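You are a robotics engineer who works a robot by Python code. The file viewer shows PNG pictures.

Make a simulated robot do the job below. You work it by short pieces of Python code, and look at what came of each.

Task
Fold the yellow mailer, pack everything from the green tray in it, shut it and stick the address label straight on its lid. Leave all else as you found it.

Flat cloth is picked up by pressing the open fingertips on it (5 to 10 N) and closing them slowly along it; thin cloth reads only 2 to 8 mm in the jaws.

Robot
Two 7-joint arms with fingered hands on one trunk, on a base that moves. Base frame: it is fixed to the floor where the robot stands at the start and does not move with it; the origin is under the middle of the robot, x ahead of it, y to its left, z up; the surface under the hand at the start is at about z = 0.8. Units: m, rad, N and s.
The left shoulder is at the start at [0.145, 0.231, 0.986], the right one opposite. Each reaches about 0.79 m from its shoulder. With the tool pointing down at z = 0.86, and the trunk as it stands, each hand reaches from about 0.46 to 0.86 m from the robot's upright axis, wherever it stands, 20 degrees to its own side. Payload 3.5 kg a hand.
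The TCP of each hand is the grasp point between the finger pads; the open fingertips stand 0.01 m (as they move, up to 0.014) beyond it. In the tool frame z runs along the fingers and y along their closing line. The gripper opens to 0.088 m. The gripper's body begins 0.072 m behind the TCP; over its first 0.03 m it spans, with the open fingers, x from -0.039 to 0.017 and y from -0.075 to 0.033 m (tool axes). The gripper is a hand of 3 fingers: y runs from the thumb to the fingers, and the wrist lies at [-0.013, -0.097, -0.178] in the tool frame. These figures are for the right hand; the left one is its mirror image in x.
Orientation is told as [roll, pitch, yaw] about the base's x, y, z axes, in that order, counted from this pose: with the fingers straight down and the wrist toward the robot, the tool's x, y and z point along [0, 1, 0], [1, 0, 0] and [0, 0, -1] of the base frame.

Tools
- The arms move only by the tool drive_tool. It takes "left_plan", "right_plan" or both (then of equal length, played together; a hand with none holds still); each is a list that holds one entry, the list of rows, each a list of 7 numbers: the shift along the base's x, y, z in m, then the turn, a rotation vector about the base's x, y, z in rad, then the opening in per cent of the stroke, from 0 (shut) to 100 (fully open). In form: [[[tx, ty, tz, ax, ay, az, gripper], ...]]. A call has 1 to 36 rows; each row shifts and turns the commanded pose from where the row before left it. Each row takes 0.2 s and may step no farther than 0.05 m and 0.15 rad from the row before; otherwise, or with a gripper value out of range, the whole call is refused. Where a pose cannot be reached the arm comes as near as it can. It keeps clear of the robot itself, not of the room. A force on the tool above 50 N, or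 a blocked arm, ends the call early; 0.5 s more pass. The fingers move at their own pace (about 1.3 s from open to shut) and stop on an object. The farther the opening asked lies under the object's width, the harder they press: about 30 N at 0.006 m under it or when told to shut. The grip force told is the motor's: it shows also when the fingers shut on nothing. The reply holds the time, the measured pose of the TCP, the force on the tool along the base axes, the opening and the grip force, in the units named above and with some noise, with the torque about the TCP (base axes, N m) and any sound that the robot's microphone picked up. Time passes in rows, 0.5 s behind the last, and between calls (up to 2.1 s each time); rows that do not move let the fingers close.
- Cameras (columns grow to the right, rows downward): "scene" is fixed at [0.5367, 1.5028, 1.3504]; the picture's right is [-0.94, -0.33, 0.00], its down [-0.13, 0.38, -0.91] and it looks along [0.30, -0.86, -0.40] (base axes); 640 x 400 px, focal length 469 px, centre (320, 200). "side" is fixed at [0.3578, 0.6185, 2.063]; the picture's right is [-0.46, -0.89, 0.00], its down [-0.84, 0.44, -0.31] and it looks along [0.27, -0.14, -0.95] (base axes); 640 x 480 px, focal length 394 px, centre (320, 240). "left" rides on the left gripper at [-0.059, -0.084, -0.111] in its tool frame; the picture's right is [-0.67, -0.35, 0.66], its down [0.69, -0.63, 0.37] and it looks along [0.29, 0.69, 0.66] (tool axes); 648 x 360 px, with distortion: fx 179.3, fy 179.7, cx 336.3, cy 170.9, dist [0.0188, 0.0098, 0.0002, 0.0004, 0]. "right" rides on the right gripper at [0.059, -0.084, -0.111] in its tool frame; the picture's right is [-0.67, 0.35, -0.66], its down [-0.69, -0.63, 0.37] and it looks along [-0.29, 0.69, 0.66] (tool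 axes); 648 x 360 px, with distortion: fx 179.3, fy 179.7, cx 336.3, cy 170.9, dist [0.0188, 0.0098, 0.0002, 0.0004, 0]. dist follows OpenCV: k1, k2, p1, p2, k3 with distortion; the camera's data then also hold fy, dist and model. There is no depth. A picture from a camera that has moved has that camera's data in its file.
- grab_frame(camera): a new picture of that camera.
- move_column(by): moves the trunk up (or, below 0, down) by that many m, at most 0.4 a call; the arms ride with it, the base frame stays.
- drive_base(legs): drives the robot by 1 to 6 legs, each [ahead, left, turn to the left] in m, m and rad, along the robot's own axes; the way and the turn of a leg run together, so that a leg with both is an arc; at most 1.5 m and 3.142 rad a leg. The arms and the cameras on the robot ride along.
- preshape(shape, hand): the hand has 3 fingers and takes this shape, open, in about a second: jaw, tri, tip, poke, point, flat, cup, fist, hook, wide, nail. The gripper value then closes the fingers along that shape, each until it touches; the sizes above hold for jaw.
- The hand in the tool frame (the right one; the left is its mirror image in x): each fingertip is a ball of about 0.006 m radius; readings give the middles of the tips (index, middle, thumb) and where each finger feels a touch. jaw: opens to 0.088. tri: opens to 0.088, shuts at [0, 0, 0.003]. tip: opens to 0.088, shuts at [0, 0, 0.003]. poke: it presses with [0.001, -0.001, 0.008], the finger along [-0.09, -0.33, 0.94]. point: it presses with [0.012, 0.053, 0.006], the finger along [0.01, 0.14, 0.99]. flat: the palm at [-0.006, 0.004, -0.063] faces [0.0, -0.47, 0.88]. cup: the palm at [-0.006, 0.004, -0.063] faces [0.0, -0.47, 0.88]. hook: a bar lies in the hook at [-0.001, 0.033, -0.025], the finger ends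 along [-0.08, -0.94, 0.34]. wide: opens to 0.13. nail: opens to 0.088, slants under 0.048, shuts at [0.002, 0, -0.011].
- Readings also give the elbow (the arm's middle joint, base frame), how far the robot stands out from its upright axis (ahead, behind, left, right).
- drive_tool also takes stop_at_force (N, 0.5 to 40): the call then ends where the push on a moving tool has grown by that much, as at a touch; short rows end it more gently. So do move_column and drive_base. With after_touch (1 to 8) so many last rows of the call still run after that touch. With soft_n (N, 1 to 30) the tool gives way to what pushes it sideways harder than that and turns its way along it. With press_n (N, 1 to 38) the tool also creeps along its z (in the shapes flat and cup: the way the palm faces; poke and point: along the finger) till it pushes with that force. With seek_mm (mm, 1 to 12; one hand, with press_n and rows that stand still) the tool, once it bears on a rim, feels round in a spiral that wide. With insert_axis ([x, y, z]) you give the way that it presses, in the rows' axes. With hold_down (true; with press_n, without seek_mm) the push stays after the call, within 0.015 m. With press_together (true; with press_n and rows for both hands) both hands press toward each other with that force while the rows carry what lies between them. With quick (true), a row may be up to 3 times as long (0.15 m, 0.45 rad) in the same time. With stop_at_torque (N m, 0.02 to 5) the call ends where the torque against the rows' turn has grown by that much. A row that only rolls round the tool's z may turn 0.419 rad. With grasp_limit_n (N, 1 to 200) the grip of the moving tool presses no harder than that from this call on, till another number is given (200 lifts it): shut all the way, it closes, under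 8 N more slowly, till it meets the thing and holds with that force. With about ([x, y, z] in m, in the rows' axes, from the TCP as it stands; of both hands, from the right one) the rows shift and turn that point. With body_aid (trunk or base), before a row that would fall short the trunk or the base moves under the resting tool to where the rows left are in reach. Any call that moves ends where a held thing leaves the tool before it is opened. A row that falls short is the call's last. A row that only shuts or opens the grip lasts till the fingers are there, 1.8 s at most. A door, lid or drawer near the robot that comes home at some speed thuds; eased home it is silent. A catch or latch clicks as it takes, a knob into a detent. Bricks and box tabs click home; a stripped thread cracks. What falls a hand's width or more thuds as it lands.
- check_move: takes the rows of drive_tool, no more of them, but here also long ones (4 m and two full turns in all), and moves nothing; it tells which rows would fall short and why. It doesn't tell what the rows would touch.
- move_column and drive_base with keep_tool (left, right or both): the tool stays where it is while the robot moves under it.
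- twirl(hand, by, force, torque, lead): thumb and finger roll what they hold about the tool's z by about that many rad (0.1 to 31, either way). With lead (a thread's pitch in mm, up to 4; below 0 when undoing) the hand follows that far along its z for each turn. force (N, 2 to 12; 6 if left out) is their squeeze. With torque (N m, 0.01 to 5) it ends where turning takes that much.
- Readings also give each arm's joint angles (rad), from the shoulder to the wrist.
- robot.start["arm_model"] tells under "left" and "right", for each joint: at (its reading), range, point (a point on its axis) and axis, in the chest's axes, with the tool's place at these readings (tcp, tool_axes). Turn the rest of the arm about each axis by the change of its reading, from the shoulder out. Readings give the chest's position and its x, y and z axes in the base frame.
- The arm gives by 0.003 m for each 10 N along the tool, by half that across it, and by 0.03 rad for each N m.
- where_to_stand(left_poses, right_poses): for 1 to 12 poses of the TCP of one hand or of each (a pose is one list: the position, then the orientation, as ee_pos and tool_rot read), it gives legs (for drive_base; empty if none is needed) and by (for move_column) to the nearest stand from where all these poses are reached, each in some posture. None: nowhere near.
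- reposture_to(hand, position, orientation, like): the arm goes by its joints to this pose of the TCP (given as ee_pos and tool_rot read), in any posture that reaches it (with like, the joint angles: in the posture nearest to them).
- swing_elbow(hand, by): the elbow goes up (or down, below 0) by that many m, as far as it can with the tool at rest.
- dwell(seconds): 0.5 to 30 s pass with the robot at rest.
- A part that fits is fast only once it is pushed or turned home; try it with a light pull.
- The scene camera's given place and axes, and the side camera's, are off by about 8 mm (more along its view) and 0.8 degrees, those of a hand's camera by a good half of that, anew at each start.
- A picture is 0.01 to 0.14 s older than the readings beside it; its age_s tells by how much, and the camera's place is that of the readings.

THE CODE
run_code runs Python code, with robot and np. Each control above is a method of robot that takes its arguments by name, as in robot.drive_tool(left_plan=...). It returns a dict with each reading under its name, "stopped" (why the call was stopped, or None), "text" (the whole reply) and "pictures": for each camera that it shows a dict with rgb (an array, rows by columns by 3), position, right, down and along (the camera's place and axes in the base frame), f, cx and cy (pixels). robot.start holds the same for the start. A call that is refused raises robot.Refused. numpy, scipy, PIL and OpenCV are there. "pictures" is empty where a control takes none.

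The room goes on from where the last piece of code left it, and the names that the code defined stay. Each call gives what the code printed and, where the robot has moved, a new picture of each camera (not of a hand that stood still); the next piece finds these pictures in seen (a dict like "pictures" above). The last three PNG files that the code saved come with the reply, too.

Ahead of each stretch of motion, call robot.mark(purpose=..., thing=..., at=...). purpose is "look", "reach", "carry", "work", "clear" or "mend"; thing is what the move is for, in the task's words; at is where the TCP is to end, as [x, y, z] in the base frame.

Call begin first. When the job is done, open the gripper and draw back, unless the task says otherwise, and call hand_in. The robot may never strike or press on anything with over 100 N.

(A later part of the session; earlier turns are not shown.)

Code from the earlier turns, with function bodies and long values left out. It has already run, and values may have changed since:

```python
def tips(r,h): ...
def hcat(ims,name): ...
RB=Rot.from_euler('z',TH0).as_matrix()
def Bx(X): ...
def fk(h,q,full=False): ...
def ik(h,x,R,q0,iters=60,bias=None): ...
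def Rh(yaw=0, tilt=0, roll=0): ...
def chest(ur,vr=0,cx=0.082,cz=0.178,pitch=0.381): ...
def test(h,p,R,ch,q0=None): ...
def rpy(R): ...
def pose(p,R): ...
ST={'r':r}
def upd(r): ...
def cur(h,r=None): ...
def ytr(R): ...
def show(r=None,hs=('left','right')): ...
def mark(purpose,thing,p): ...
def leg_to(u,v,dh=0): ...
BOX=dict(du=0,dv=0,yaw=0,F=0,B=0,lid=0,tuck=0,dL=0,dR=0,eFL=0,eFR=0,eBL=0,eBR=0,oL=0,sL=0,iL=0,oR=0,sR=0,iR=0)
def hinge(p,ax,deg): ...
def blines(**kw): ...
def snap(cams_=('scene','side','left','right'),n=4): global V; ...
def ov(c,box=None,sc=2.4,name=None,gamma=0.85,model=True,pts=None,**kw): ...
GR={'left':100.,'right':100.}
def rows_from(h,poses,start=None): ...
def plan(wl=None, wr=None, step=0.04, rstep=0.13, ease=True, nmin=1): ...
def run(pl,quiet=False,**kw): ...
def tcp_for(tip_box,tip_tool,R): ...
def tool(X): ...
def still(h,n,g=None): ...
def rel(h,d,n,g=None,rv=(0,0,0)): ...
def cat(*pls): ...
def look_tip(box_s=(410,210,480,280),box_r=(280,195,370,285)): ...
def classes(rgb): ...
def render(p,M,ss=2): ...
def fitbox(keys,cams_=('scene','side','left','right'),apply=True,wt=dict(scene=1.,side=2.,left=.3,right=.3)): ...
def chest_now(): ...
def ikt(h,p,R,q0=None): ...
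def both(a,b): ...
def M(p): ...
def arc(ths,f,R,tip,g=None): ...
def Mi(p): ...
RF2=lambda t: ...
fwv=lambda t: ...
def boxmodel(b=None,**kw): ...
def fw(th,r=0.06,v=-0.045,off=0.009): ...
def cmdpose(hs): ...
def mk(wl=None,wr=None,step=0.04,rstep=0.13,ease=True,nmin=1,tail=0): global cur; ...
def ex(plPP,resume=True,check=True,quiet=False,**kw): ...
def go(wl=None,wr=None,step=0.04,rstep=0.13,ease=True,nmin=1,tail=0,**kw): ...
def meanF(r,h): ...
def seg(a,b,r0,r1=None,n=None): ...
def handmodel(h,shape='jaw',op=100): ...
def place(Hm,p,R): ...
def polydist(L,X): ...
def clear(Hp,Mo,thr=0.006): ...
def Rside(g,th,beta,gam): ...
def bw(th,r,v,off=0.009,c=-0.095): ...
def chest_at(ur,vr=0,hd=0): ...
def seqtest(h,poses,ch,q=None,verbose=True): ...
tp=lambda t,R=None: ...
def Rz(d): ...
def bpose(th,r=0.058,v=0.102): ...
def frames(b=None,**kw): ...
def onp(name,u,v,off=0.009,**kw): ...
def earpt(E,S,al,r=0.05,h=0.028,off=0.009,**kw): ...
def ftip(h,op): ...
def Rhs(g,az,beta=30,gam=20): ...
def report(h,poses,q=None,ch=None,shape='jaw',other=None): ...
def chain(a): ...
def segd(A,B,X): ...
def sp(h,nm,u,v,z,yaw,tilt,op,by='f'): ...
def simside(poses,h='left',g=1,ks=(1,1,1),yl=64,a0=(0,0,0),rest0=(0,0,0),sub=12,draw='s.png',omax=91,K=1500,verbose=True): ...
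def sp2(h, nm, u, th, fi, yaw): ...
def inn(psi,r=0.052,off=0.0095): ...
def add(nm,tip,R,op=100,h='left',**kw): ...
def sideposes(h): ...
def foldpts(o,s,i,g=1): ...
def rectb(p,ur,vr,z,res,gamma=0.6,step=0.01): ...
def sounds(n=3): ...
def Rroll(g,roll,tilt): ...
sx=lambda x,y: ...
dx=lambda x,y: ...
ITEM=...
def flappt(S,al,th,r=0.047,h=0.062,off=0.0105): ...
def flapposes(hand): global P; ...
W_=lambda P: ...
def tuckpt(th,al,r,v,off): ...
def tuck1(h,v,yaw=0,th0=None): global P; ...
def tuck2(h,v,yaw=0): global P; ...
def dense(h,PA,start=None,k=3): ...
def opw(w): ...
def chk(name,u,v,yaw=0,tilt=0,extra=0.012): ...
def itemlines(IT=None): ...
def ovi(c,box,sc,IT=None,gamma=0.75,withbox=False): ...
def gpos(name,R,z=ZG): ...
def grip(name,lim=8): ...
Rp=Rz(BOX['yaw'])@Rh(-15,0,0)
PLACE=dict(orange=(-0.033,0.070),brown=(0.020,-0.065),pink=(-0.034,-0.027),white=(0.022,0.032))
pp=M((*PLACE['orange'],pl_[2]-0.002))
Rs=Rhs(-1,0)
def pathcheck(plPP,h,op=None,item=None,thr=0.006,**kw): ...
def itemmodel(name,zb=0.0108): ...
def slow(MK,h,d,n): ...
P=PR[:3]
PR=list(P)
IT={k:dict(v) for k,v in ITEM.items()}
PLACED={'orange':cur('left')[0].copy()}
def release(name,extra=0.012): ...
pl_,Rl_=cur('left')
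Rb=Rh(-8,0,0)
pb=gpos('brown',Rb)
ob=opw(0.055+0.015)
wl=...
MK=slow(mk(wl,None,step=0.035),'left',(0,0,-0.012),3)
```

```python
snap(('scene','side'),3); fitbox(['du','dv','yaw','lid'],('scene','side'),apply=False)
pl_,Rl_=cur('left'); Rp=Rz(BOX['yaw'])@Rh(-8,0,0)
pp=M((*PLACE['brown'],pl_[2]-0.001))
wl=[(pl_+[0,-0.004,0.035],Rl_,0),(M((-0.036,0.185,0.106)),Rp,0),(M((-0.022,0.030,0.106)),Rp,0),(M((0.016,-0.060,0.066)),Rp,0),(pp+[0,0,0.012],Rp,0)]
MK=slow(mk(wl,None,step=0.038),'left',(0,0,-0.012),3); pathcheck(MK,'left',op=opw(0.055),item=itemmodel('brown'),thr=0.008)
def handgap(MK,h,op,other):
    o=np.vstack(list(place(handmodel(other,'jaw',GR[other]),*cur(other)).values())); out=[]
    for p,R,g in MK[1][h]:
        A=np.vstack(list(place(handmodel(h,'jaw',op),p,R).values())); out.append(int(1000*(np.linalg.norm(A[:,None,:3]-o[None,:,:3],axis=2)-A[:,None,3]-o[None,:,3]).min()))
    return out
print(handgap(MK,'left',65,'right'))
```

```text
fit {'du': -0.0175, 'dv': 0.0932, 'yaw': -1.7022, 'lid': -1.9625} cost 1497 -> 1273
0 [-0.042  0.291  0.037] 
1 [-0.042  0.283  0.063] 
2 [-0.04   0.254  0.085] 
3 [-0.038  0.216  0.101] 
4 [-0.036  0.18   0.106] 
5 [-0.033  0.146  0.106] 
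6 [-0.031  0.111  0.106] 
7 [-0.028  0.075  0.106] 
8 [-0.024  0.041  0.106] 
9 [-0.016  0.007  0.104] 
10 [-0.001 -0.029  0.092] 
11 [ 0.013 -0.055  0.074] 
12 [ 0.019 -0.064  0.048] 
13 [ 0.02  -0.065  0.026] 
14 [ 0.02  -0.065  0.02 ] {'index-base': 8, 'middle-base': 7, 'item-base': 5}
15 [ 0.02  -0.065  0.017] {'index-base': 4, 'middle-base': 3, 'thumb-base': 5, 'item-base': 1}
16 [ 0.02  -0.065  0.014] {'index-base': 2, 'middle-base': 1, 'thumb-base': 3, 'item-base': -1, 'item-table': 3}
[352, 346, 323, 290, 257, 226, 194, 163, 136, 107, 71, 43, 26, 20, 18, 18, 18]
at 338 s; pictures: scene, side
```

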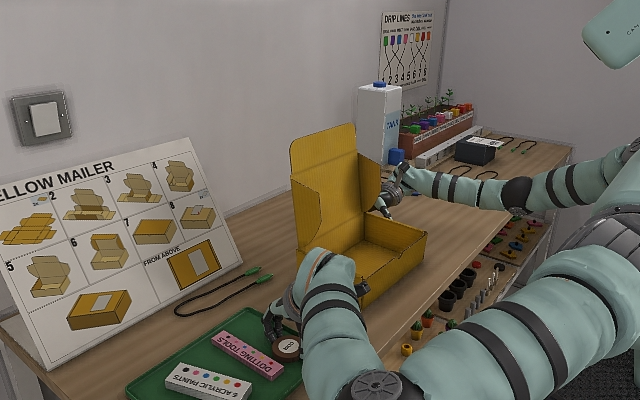

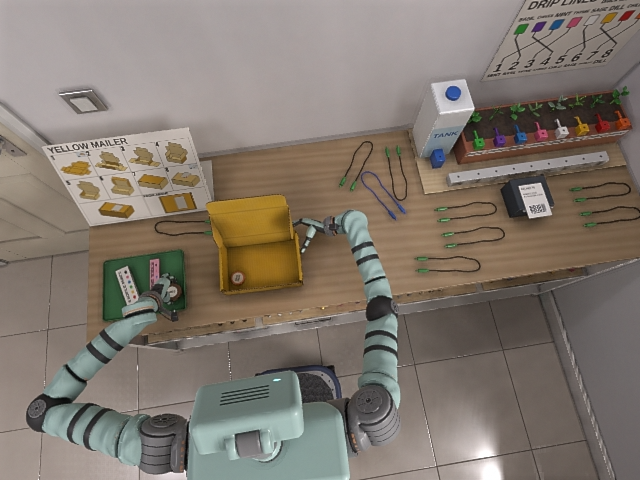

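```python
BOX.update(dv=0.092,yaw=-1.1)
pp=M((*PLACE['brown'],pl_[2]-0.001)); wl[-1]=(pp+[0,0,0.012],Rp,0)
mark('carry','brown coir disc',pp)
r=ex(slow(mk(wl,None,step=0.038),'left',(0,0,-0.012),3))
print(Mi(cur('left')[0]))
snap(n=2); IT['brown'].update(c=tuple(cur('left')[0][:2]),top=0.014); IT['orange'].update(c=tuple(PLACED['orange'][:2]))
hcat([ovi('left',(200,0,560,360),2.0,IT,withbox=True), ovi('side',(190,170,330,310),4.5,IT,withbox=True)],'a.png')
```

```text
t 342.0 stopped: None | base [-0.5598  0.0935] -0.054 chest z 1.085 [-0.166, 0.288]
  left jaw p [0.0017 0.0265 0.0146] ytr [-8.9  0.4  0.2] F [0.3 0.2 1.6] w 0.0481 gf 8.0 elbow [-0.17  0.33  0.18] q [ 1.35  0.41 -1.09  1.58  1.1  -1.76  1.79]
     tips [[0.0306, 0.0174, 0.0121], [0.0329, 0.0304, 0.0122], [-0.0304, 0.0293, 0.0125]]
  >> left_touch: [[-0.0042, 0.0271, 0.0029], [0.0081, 0.0262, 0.0029], [-0.0005, -0.0267, 0.0029]]
  >> left joints allow a turn about the tool's z of: [2.094, -1.047]
[ 0.0205 -0.0651  0.0146]
at 342 s; pictures: scene, left, side, a.png
```

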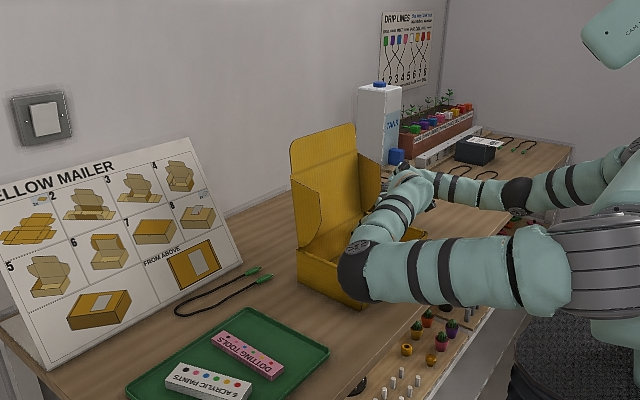

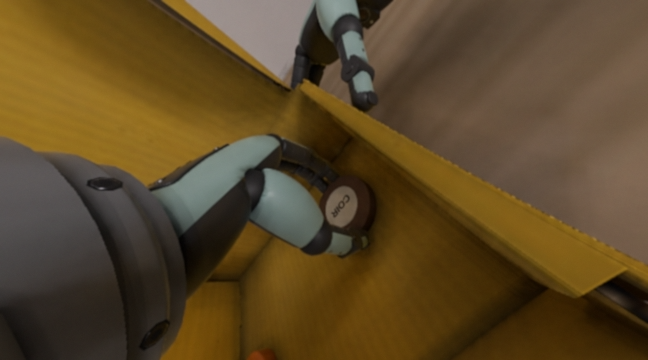

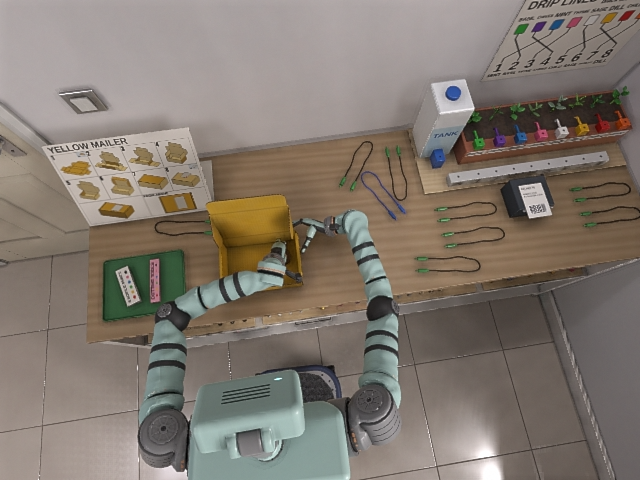

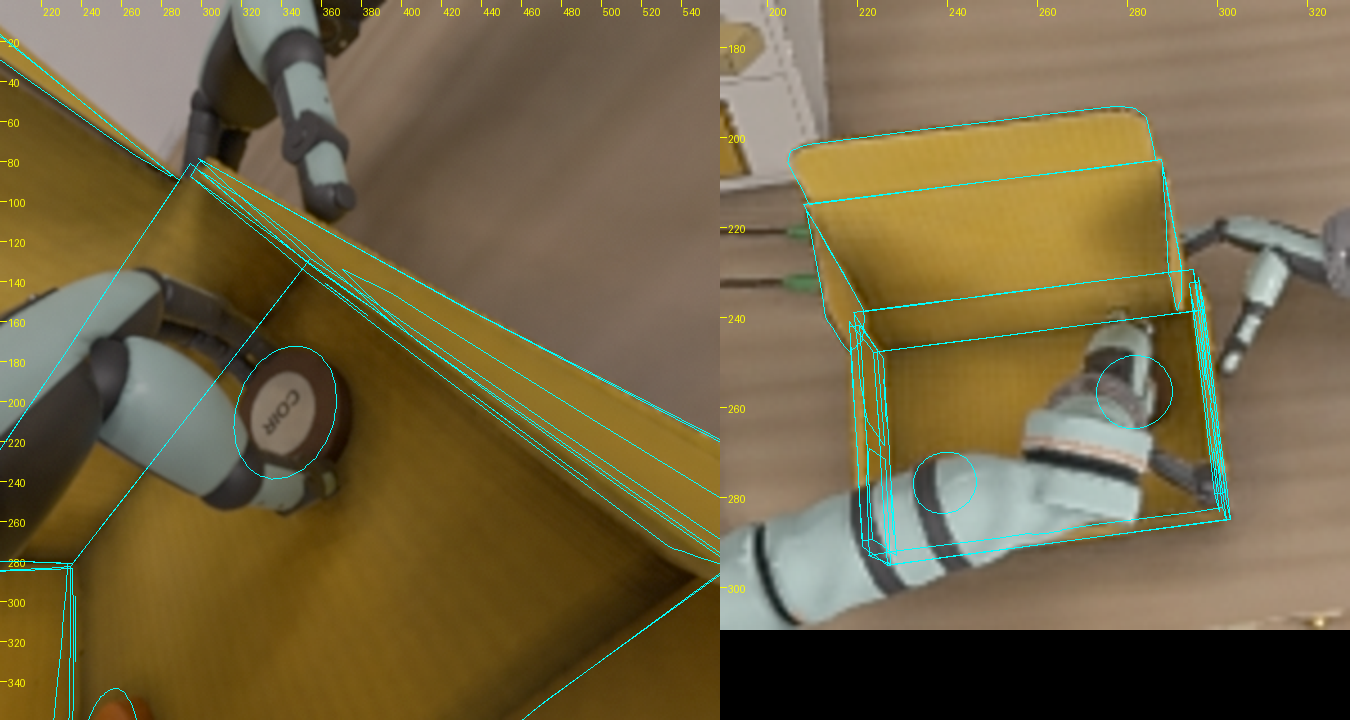

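```python
PLACED['brown']=cur('left')[0].copy()
r=release('brown',0.009)
pl_,Rl_=cur('left'); Rk=Rh(-90+ITEM['pink']['yaw'],0,0); pk=gpos('pink',Rk,0.0155); ok=opw(0.029+0.016)
wl=[(pl_+[-0.002,0.002,0.040],Rl_,None),(M((-0.020,0.020,0.100)),Rh(-15,0,0),None),(M((-0.034,0.170,0.104)),Rh(-45,0,0),60),(pk+[-0.010,-0.030,0.060],Rh(-84,0,0),ok),(pk+[0,0,0.012],Rk,ok)]
MK=slow(mk(wl,None,step=0.04),'left',(0,0,-0.012),3); pathcheck(MK,'left',thr=0.007)
o=robot.check_move(left_plan=[MK[0]['left']]); print(o['text'][:300])
```

```text
0 [ 0.019 -0.064  0.038] 
1 [ 0.016 -0.057  0.067] 
2 [-0.002 -0.026  0.088] 
3 [-0.018  0.013  0.099] 
4 [-0.024  0.047  0.101] 
5 [-0.028  0.084  0.103] 
6 [-0.032  0.12   0.104] 
7 [-0.034  0.155  0.104] 
8 [-0.034  0.186  0.104] 
9 [-0.032  0.214  0.102] 
10 [-0.028  0.242  0.098] 
11 [-0.023  0.268  0.092] 
12 [-0.018  0.292  0.085] 
13 [-0.012  0.315  0.076] 
14 [-0.006  0.336  0.049] 
15 [-0.003  0.346  0.028] 
16 [-0.003  0.346  0.022] 
17 [-0.003  0.346  0.018] 
18 [-0.003  0.346  0.016] 
every row is in reach
left fingertips at the last pose, as now bent (base frame): [[0.824, 0.933, 0.812], [0.838, 0.929, 0.812], [0.853, 1.005, 0.812]]
at 343 s; pictures: scene, left, side
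```

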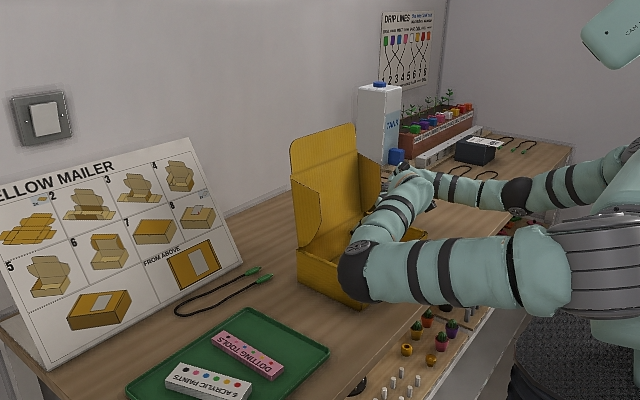

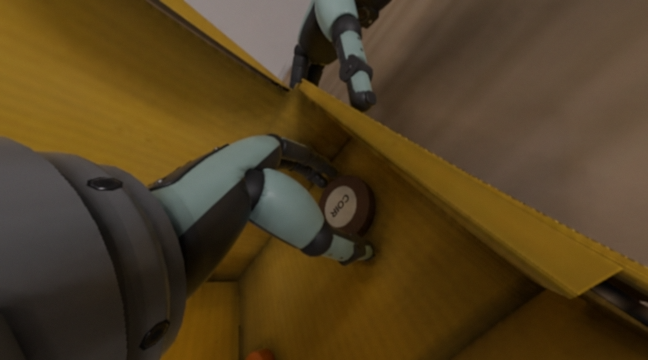

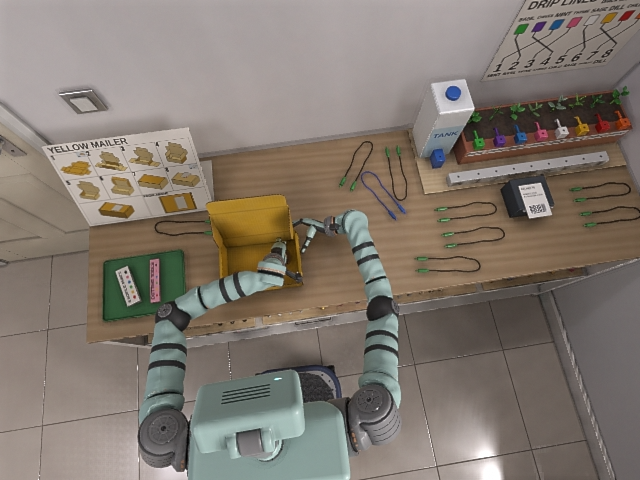

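```python
mark('reach','pink box of dotting tools',pk)
r=ex(MK)
r=grip('pink',10)
snap(n=2)
hcat([ovi('left',(200,60,560,360),2.4,None), ovi('side',(90,230,200,330),6,None)],'a.png')
```

```text
t 347.4 stopped: None | base [-0.5598  0.0935] -0.054 chest z 1.0842 [-0.166, 0.288]
  left jaw p [-0.013   0.4388  0.0144] ytr [-90.1  -0.    0.1] F [ 0.9 -0.1  0.7] w 0.0451 gf 0.1 elbow [-0.29  0.56  0.19] q [ 0.82  1.13 -0.42  1.27  2.41 -1.83 -0.82]
     tips [[-0.0186, 0.41, 0.0123], [-0.0028, 0.4103, 0.0112], [-0.0131, 0.4679, 0.0112]]
  >> left_touch: [-, [0.0062, 0.0281, 0.0101], -]
  >> left joints allow a turn about the tool's z of: [1.047, -2.793]
t 348.3 stopped: None | base [-0.5598  0.0935] -0.054 chest z 1.0842 [-0.166, 0.288]
  left jaw p [-0.013   0.4388  0.0142] ytr [-90.1  -0.    0.1] F [-0.  -0.9  1.7] w 0.0264 gf 0.2 elbow [-0.29  0.56  0.19] q [ 0.82  1.13 -0.42  1.27  2.41 -1.83 -0.82]
     tips [[-0.0186, 0.4205, 0.0113], [-0.0032, 0.4208, 0.0122], [-0.0132, 0.4598, 0.0107]]
  >> left_mean force: [0.22, -0.36, 1.03]
  >> left_touch: [[-0.0032, 0.016, 0.0072], [0.0073, 0.0168, 0.0076], [0.0, -0.0155, 0.0026]]
  >> right_mean force: [-0.03, -0.59, -0.02]
  >> left joints allow a turn about the tool's z of: [1.047, -2.793]
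at 348 s; pictures: scene, left, side, a.png
```

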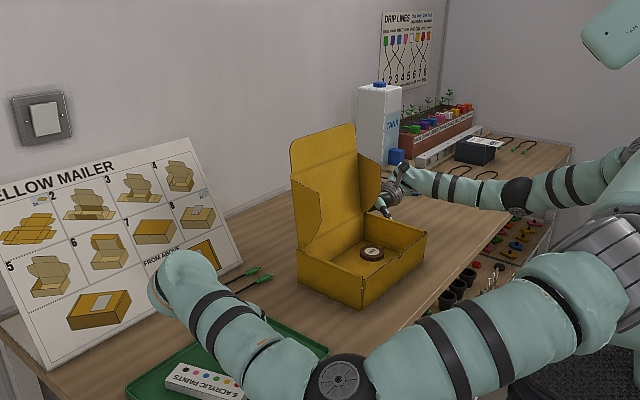

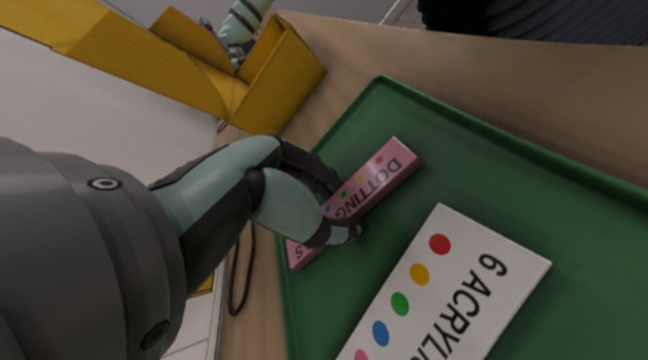

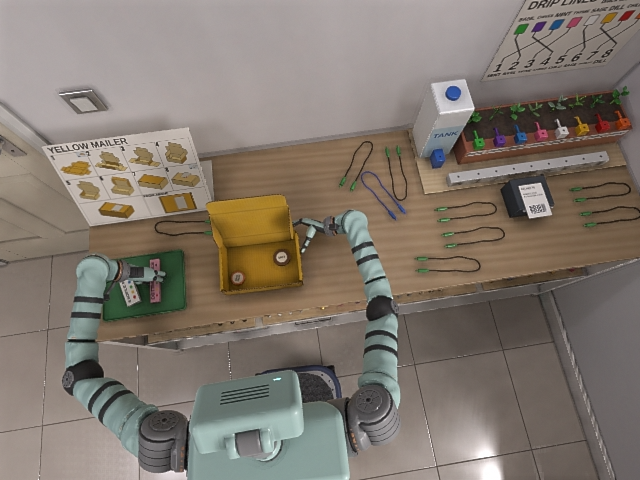

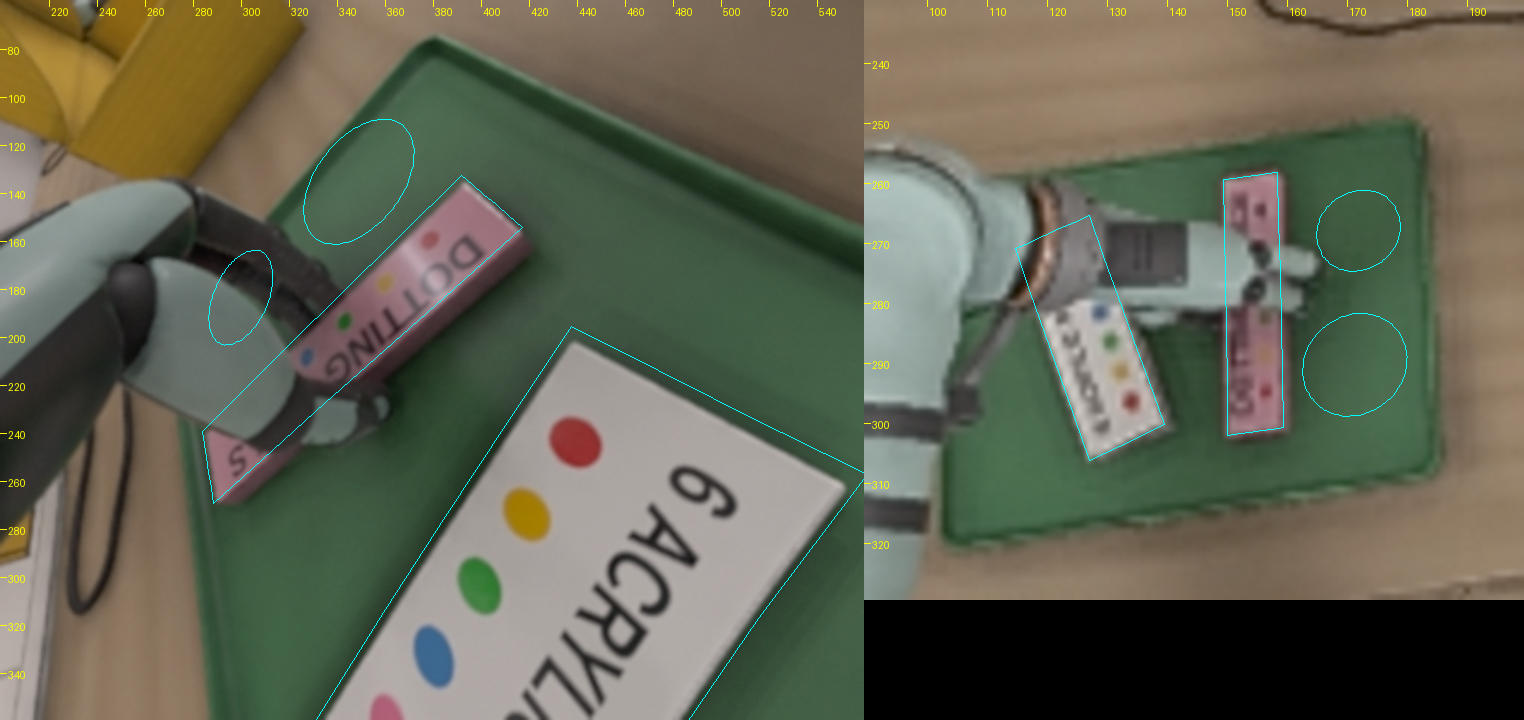

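```python
r=run(still('left',1,0),grasp_limit_n=10)
pl_,Rl_=cur('left'); Rp=Rz(BOX['yaw'])@Rh(0,0,0)
print('item centre in tool', Rl_.T@(np.array([*ITEM['pink']['c'],0.01])-pl_))
PLACE['pink']=(-0.036,-0.026)
pp=M((*PLACE['pink'],pl_[2]-0.0012))
wl=[(pl_+[0,0,0.028],Rl_,0),(np.array([-0.040,0.370,0.100]),Rh(-45,0,0),0),(M((-0.038,0.170,0.108)),Rh(-10,0,0),0),(M((-0.036,0.005,0.100)),Rp,0),(pp+[0,0,0.050],Rp,0),(pp+[0,0,0.012],Rp,0)]
MK=slow(mk(wl,None,step=0.038),'left',(0,0,-0.012),3); pathcheck(MK,'left',op=opw(0.029),item=itemmodel('pink',0.0095),thr=0.008)
print([round(float(np.degrees(np.arctan2(R[1,1],R[0,1])))) for p,R,g in MK[1]['left']])
```

```text
t 349.2 stopped: None | base [-0.5598  0.0935] -0.054 chest z 1.0842 [-0.166, 0.288]
  left jaw p [-0.013   0.4389  0.0144] ytr [-90.1  -0.1  -0.1] F [-0.3 -0.2  1.9] w 0.0229 gf 9.9 elbow [-0.29  0.56  0.19] q [ 0.82  1.13 -0.42  1.27  2.41 -1.83 -0.82]
     tips [[-0.018, 0.4228, 0.0122], [-0.0036, 0.4218, 0.0118], [-0.0131, 0.4582, 0.0118]]
  >> left_mean force: [-0.03, 0.05, 1.68]
  >> left_touch: [[-0.0045, 0.0132, 0.0033], [0.0094, 0.0128, 0.0028], [-0.0007, -0.0166, 0.003]]
  >> right_mean force: [-0.09, -0.09, -0.42]
  >> left joints allow a turn about the tool's z of: [1.047, -2.793]
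item centre in tool [0.0007 0.0009 0.0044]
0 [-0.002  0.347  0.037] 
1 [-0.003  0.345  0.055] 
2 [-0.006  0.339  0.068] 
3 [-0.011  0.329  0.079] 
4 [-0.016  0.316  0.087] 
5 [-0.021  0.302  0.094] 
6 [-0.026  0.287  0.098] 
7 [-0.029  0.272  0.101] 
8 [-0.032  0.254  0.103] 
9 [-0.034  0.233  0.105] 
10 [-0.037  0.21   0.107] 
11 [-0.038  0.185  0.108] 
12 [-0.038  0.157  0.108] 
13 [-0.038  0.122  0.107] 
14 [-0.037  0.082  0.106] 
15 [-0.036  0.043  0.104] 
16 [-0.036  0.009  0.101] 
17 [-0.036 -0.02   0.08 ] 
18 [-0.036 -0.026  0.046] 
19 [-0.036 -0.026  0.025] 
20 [-0.036 -0.026  0.019] {'index-base': 7, 'middle-base': 6, 'thumb-base': 8, 'thumb-F': 8, 'item-base': 5}
21 [-0.036 -0.026  0.016] {'index-base': 3, 'middle-base': 2, 'thumb-base': 4, 'thumb-F': 8, 'item-base': 2}
22 [-0.036 -0.026  0.013] {'index-base': 1, 'middle-base': 0, 'thumb-base': 2, 'thumb-F': 7, 'item-base': -1}
[-90, -85, -78, -70, -63, -56, -49, -42, -35, -28, -21, -14, -9, -7, -5, -3, -1, -1, -1, -1, -1, -1, -1]
at 349 s; pictures: scene, left, side
```

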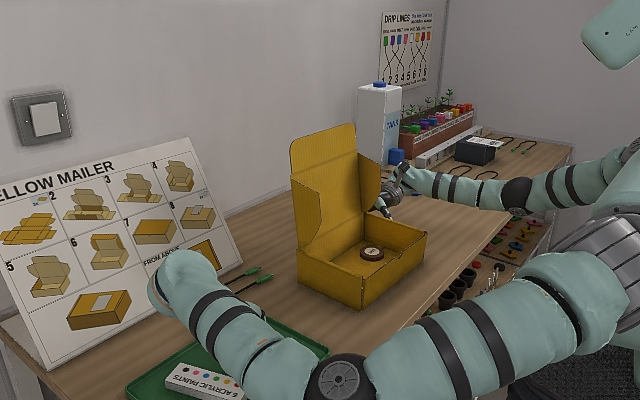

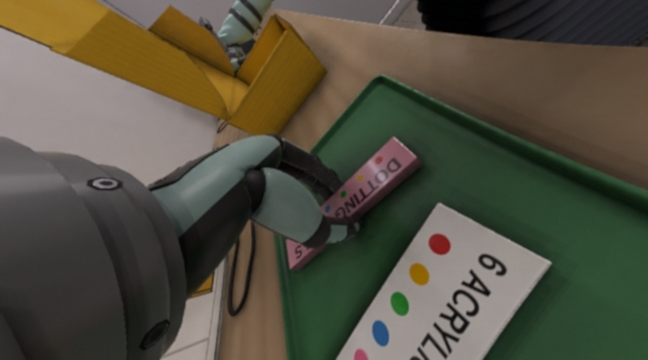

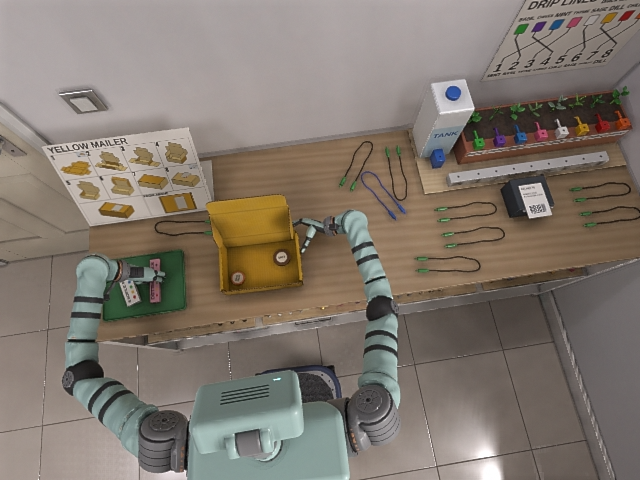

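```python
mark('carry','pink box of dotting tools',pp)
r=ex(MK)
print(Mi(cur('left')[0]))
snap(n=2); IT['pink'].update(c=tuple(cur('left')[0][:2]),top=0.0135,yaw=90+BOX['yaw'])
hcat([ovi('left',(200,0,560,360),2.0,IT,withbox=True), ovi('side',(190,170,330,310),4.5,IT,withbox=True), ovi('right',(130,130,350,330),3,IT)],'a.png')
```

```text
t 354.0 stopped: None | base [-0.5598  0.0935] -0.054 chest z 1.0857 [-0.166, 0.288]
  left jaw p [-0.0547  0.0664  0.0131] ytr [-1.3 -0.1  0.2] F [-0.   0.1  0.7] w 0.0209 gf 10.6 elbow [-0.17  0.37  0.18] q [ 1.34  0.54 -1.19  1.87  1.24 -2.    2.19]
     tips [[-0.038, 0.0611, 0.0091], [-0.0375, 0.0758, 0.0103], [-0.0735, 0.0659, 0.0095]]
  >> left_touch: [[-0.0041, 0.0137, 0.0031], [0.0095, 0.0128, 0.0031], [-0.0008, -0.0148, 0.0028]]
  >> left joints allow a turn about the tool's z of: [3.491, -0.524]
[-0.0367 -0.0263  0.0131]
at 354 s; pictures: scene, left, side
```

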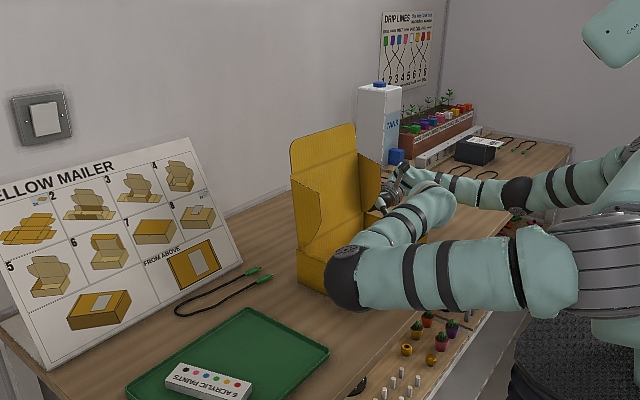

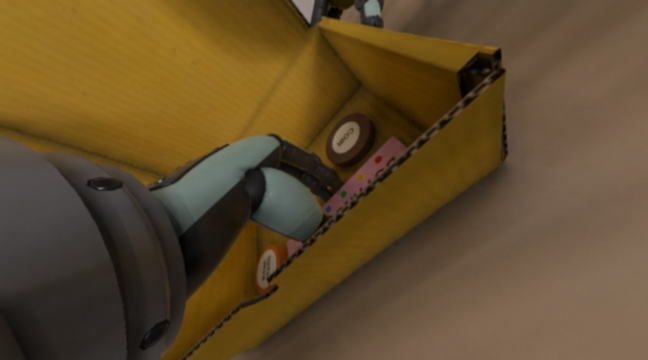

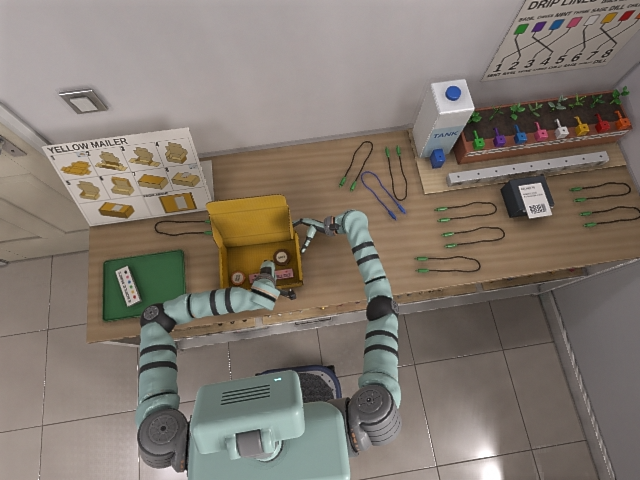

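```python
PLACED['pink']=cur('left')[0].copy()
r=release('pink',0.009)
pl_,Rl_=cur('left'); Rk=Rh(-90+ITEM['white']['yaw'],0,0); pk=gpos('white',Rk,0.0175)+Rk@np.array([0,0,0]); ok=opw(0.041+0.016)
wl=[(pl_+[0.001,0.0,0.040],Rl_,None),(M((-0.034,0.040,0.100)),Rh(-8,0,0),None),(M((-0.034,0.200,0.104)),Rh(-32,0,0),55),(pk+[-0.006,-0.035,0.060],Rh(-67,0,0),ok),(pk+[0,0,0.012],Rk,ok)]
MK=slow(mk(wl,None,step=0.04),'left',(0,0,-0.012),3); pathcheck(MK,'left',thr=0.006)
mark('reach','white box of paints',pk)
r=ex(MK)
r=run(still('left',3,0),grasp_limit_n=12)
snap(n=2)
hcat([ovi('left',(200,60,560,360),2.4,None), ovi('side',(90,230,200,330),6,None)],'d.png')
```

```text
0 [-0.036 -0.026  0.036] 
1 [-0.035 -0.02   0.068] 
2 [-0.034  0.016  0.093] 
3 [-0.034  0.053  0.101] 
4 [-0.034  0.09   0.102] 
5 [-0.034  0.129  0.103] 
6 [-0.034  0.168  0.104] 
7 [-0.034  0.207  0.104] 
8 [-0.032  0.247  0.103] 
9 [-0.029  0.288  0.099] 
10 [-0.024  0.328  0.094] 
11 [-0.02   0.364  0.087] 
12 [-0.016  0.395  0.077] 
13 [-0.013  0.419  0.05 ] 
14 [-0.011  0.43   0.029] 
15 [-0.011  0.43   0.023] 
16 [-0.011  0.43   0.02 ] 
17 [-0.011  0.43   0.017] 
t 359.9 stopped: None | base [-0.5598  0.0935] -0.054 chest z 1.0854 [-0.166, 0.288]
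  left jaw p [-0.0203  0.5209  0.0183] ytr [-71.7   0.2  -0.5] F [ 0.1  0.9 -0.7] w 0.0624 gf 0.1 elbow [-0.33  0.59  0.21] q [ 0.69  1.26 -0.35  1.19  2.42 -1.67 -0.82]
     tips [[-0.014, 0.4857, 0.0145], [-0.0008, 0.491, 0.0141], [-0.0311, 0.5538, 0.0152]]
  >> right_touch: [-, -, [0.0024, -0.0469, 0.0061]]
  >> left joints allow a turn about the tool's z of: [1.047, -2.793]
t 362.0 stopped: None | base [-0.5598  0.0935] -0.054 chest z 1.0854 [-0.166, 0.288]
  left jaw p [-0.0204  0.521   0.0182] ytr [-71.7   0.2  -0.5] F [ 0.5 -0.2 -0.4] w 0.0339 gf 11.7 elbow [-0.33  0.59  0.21] q [ 0.69  1.26 -0.35  1.19  2.42 -1.67 -0.82]
     tips [[-0.0195, 0.5007, 0.0155], [-0.0051, 0.5058, 0.015], [-0.0289, 0.5474, 0.0156]]
  >> left_mean force: [0.13, 0.06, -0.01]
  >> left_touch: [[-0.0047, 0.0163, 0.0025], [0.01, 0.016, 0.0031], [0.0004, -0.0236, 0.0027]]
  >> right_mean force: [-0.13, -0.51, -0.14]
  >> right_touch: [-, -, [0.0025, -0.0473, 0.0059]]
  >> left joints allow a turn about the tool's z of: [1.047, -2.793]
at 362 s; pictures: scene, left, side, d.png
```

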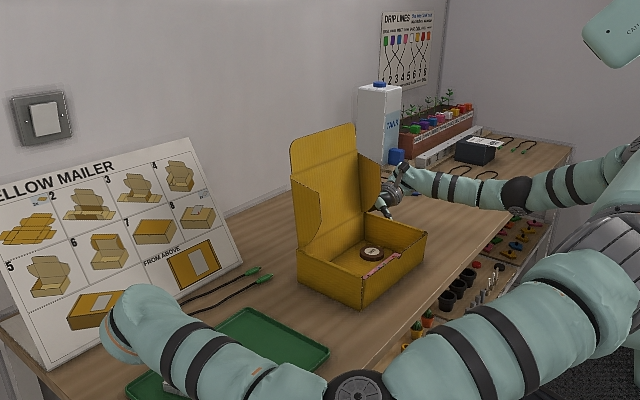

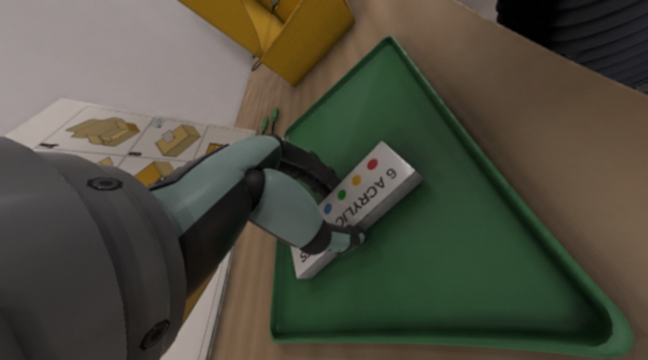

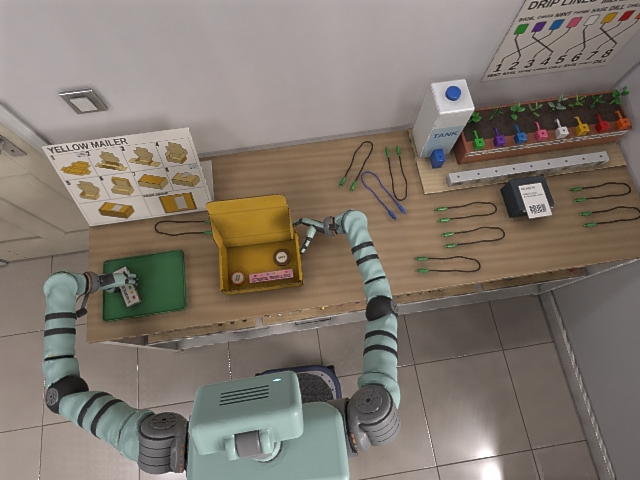

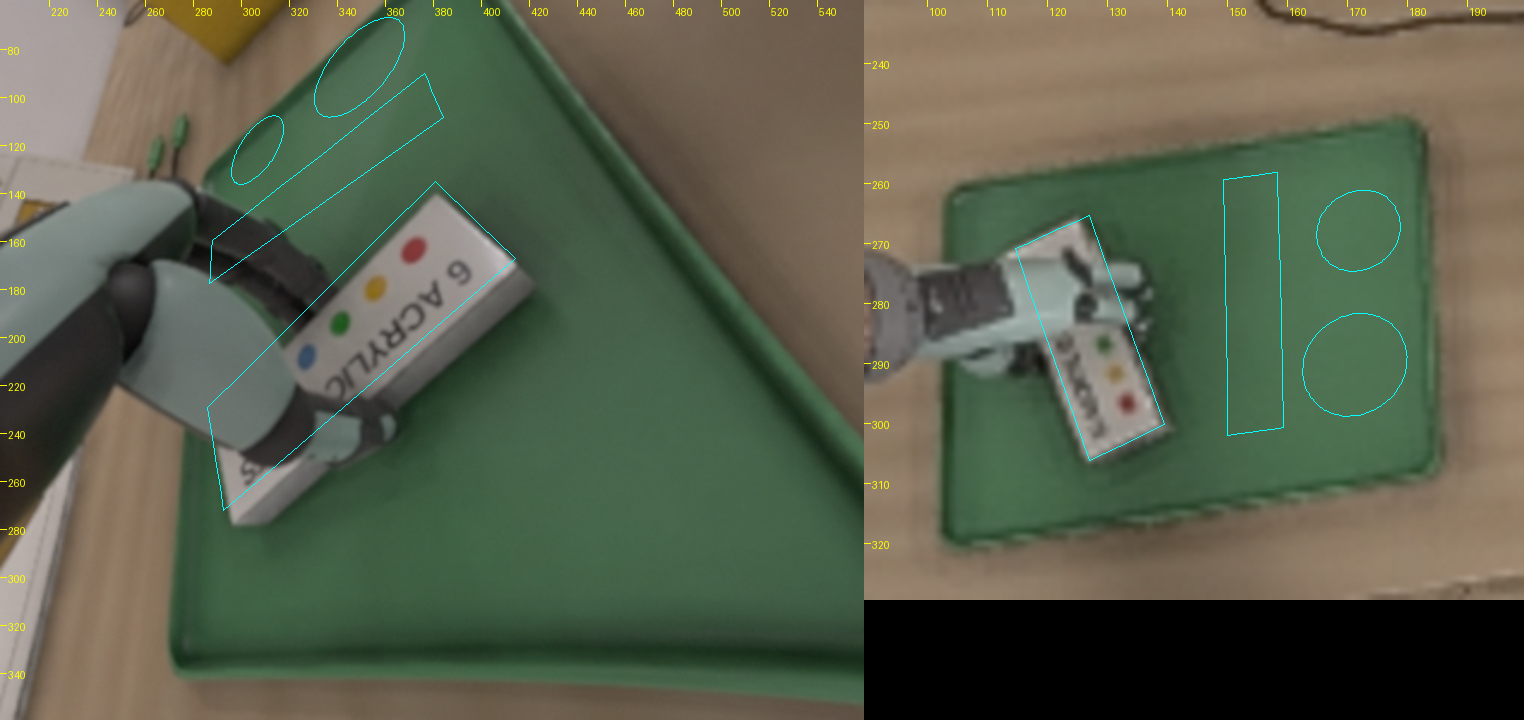

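```python
snap(n=4); fitbox(['du','dv','yaw','lid'],('scene','side'),apply=False)
ovi('side',(205,215,315,305),9,IT,withbox=True).save('a.png')
ovi('scene',(280,190,440,320),6,IT,withbox=True).save('b.png')
ovi('right',(130,100,430,360),3.5,IT,withbox=True).save('c.png')
print([Mi(Bx(t)).round(4) for t in tips(ST['r'],'right')])
```

```text
fit {'du': -0.0174, 'dv': 0.0936, 'yaw': -1.7713, 'lid': -1.5068} cost 3554 -> 3376
[array([ 0.0967, -0.0773,  0.0502]), array([ 0.0967, -0.0784,  0.0368]), array([ 0.015 , -0.1306,  0.0637])]
at 362 s; pictures: a.png, b.png, c.png
```

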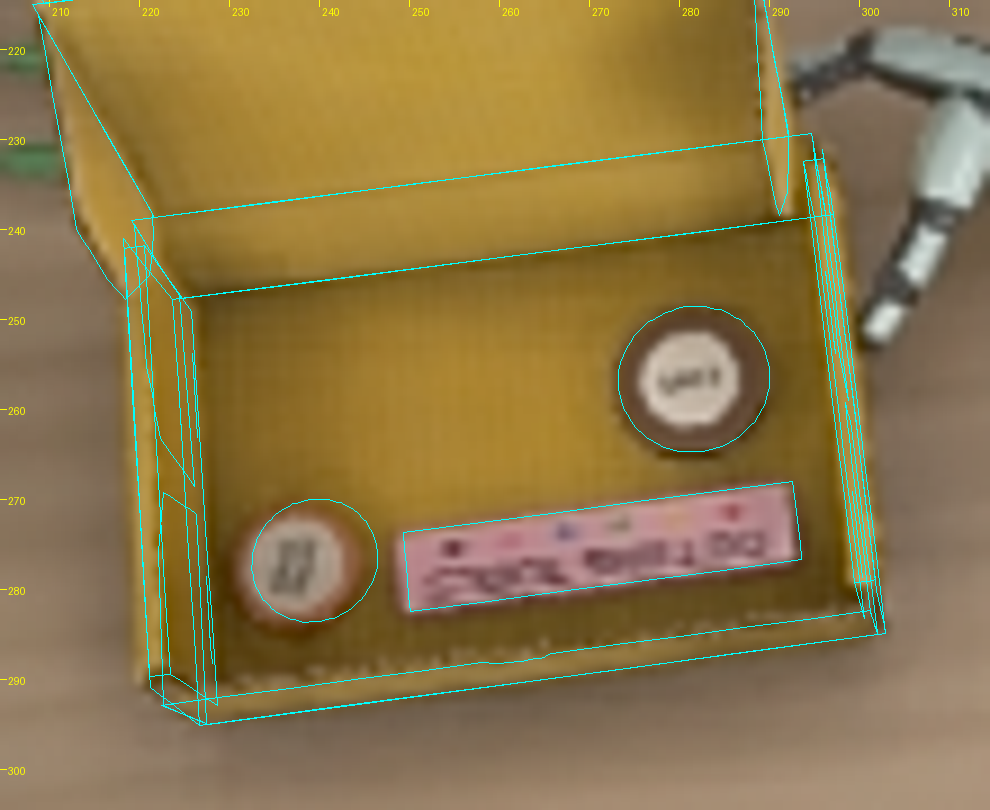

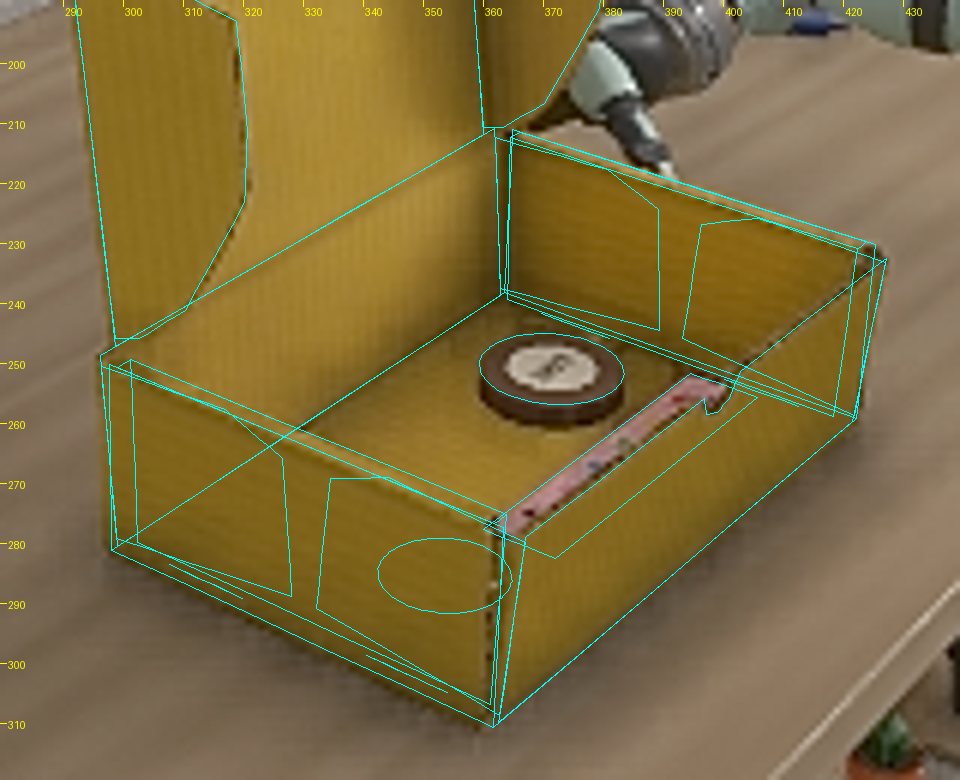

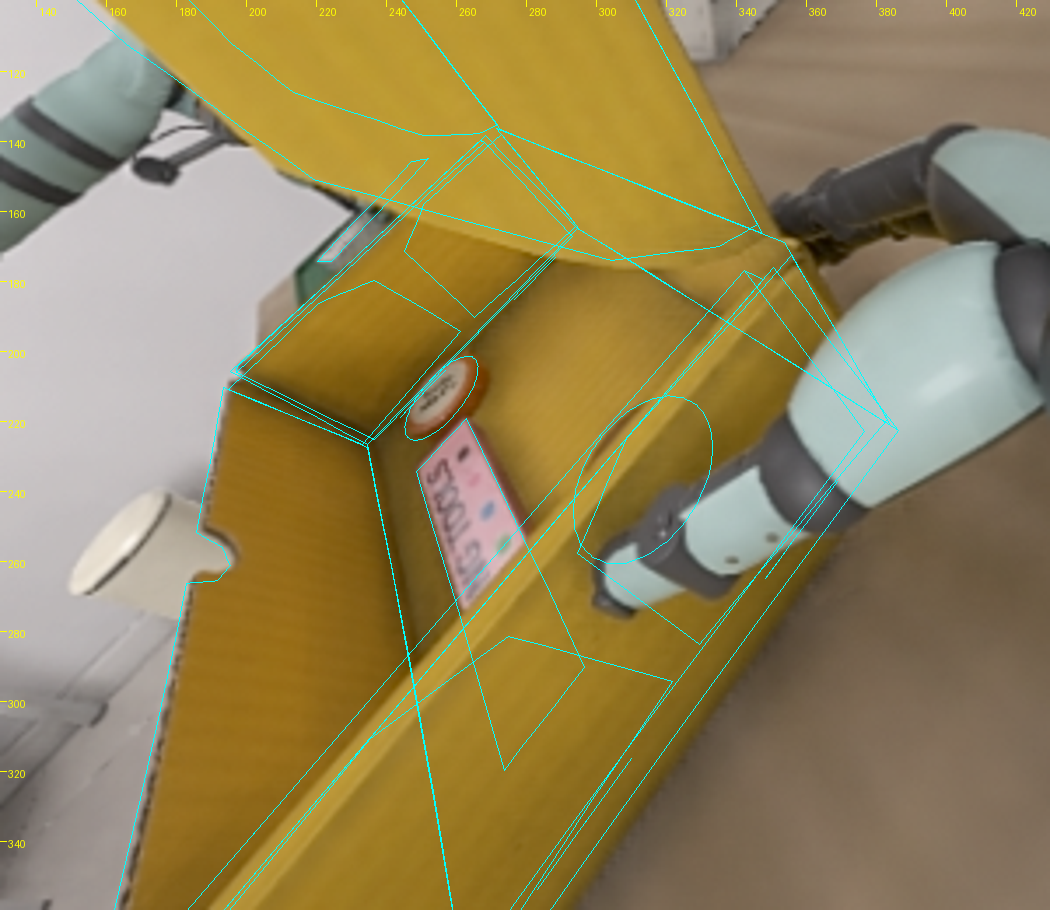

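```python
BOX.update(du=-0.0175,dv=0.0925,yaw=-1.4,lid=-1.8)
pl_,Rl_=cur('left'); Rp=Rz(BOX['yaw'])@Rh(0,0,0)
pp=M((0.0245,0.0305,pl_[2]-0.0012))
wl=[(pl_+[0,0,0.028],Rl_,0),(np.array([-0.040,0.420,0.100]),Rh(-35,0,0),0),(M((-0.034,0.180,0.112)),Rh(-6,0,0),0),(M((-0.024,0.045,0.108)),Rp,0),(M((0.018,0.0305,0.066)),Rp,0),(pp+[0,0,0.012],Rp,0)]
im_=itemmodel('white',0.013); im_[:,1]-=0.0037
MK=slow(mk(wl,None,step=0.038),'left',(0,0,-0.012),3); pathcheck(MK,'left',op=opw(0.041),item=im_,thr=0.009)
```

```text
0 [-0.013  0.429  0.039] 
1 [-0.015  0.425  0.058] 
2 [-0.018  0.412  0.072] 
3 [-0.022  0.392  0.083] 
4 [-0.026  0.368  0.091] 
5 [-0.029  0.343  0.097] 
6 [-0.031  0.317  0.102] 
7 [-0.033  0.285  0.106] 
8 [-0.034  0.249  0.109] 
9 [-0.034  0.211  0.111] 
10 [-0.034  0.175  0.112] 
11 [-0.032  0.135  0.112] 
12 [-0.03   0.094  0.111] 
13 [-0.027  0.06   0.109] 
14 [-0.021  0.042  0.106] 
15 [0.008 0.032 0.081] 
16 [0.022 0.03  0.049] 
17 [0.024 0.031 0.029] {'index-B': 7}
18 [0.024 0.031 0.023] {'index-B': 7, 'item-base': 6}
19 [0.024 0.031 0.019] {'index-base': 7, 'index-B': 6, 'middle-base': 6, 'thumb-base': 8, 'item-base': 2}
20 [0.024 0.031 0.017] {'index-base': 5, 'index-B': 6, 'middle-base': 4, 'middle-B': 9, 'thumb-base': 6, 'item-base': 0}
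at 362 s; pictures: scene, side
```

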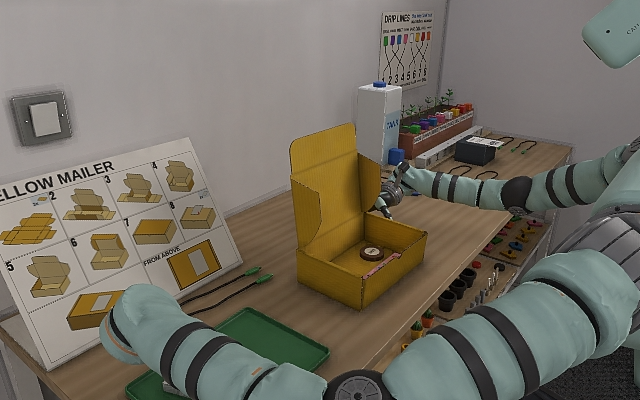

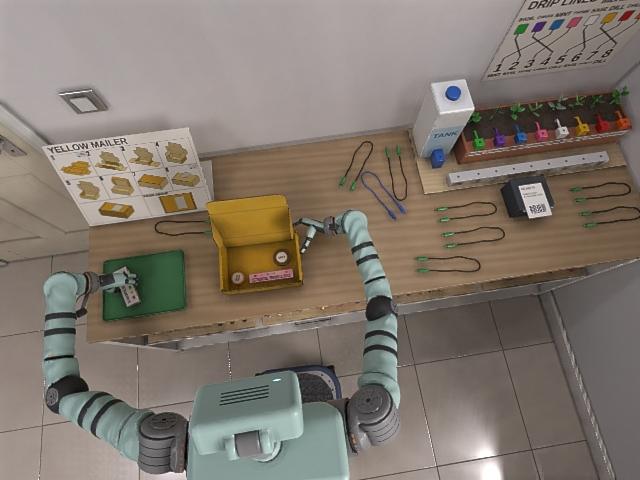

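```python
mark('carry','white box of paints',pp)
r=ex(MK)
print(Mi(cur('left')[0]))
snap(n=2); IT['white'].update(c=tuple((cur('left')[0]+Rp@np.array([0,-0.0037,0]))[:2]),top=0.019,yaw=90+BOX['yaw'])
ovi('left',(200,0,560,360),2.6,IT,withbox=True).save('e.png')
ovi('right',(130,100,430,360),3.5,IT).save('f.png')
```

```text
t 367.1 stopped: None | base [-0.5598  0.0935] -0.054 chest z 1.0867 [-0.166, 0.288]
  left jaw p [0.0084 0.121  0.0182] ytr [-1.7 -0.2  0.5] F [ 0.8  0.7 -0.3] w 0.033 gf 12.4 elbow [-0.18  0.41  0.18] q [ 1.27  0.65 -1.06  1.76  1.16 -1.8   1.87]
     tips [[0.0278, 0.1151, 0.0153], [0.0279, 0.1303, 0.015], [-0.0193, 0.1222, 0.0158]]
  >> left_touch: [[-0.0045, 0.0163, 0.0024], [0.0106, 0.0148, 0.0032], [-0.0001, -0.025, 0.0017]]
  >> left joints allow a turn about the tool's z of: [2.618, -0.873]
[0.0252 0.0292 0.0182]
at 367 s; pictures: scene, right, left, side, e.png, f.png
```

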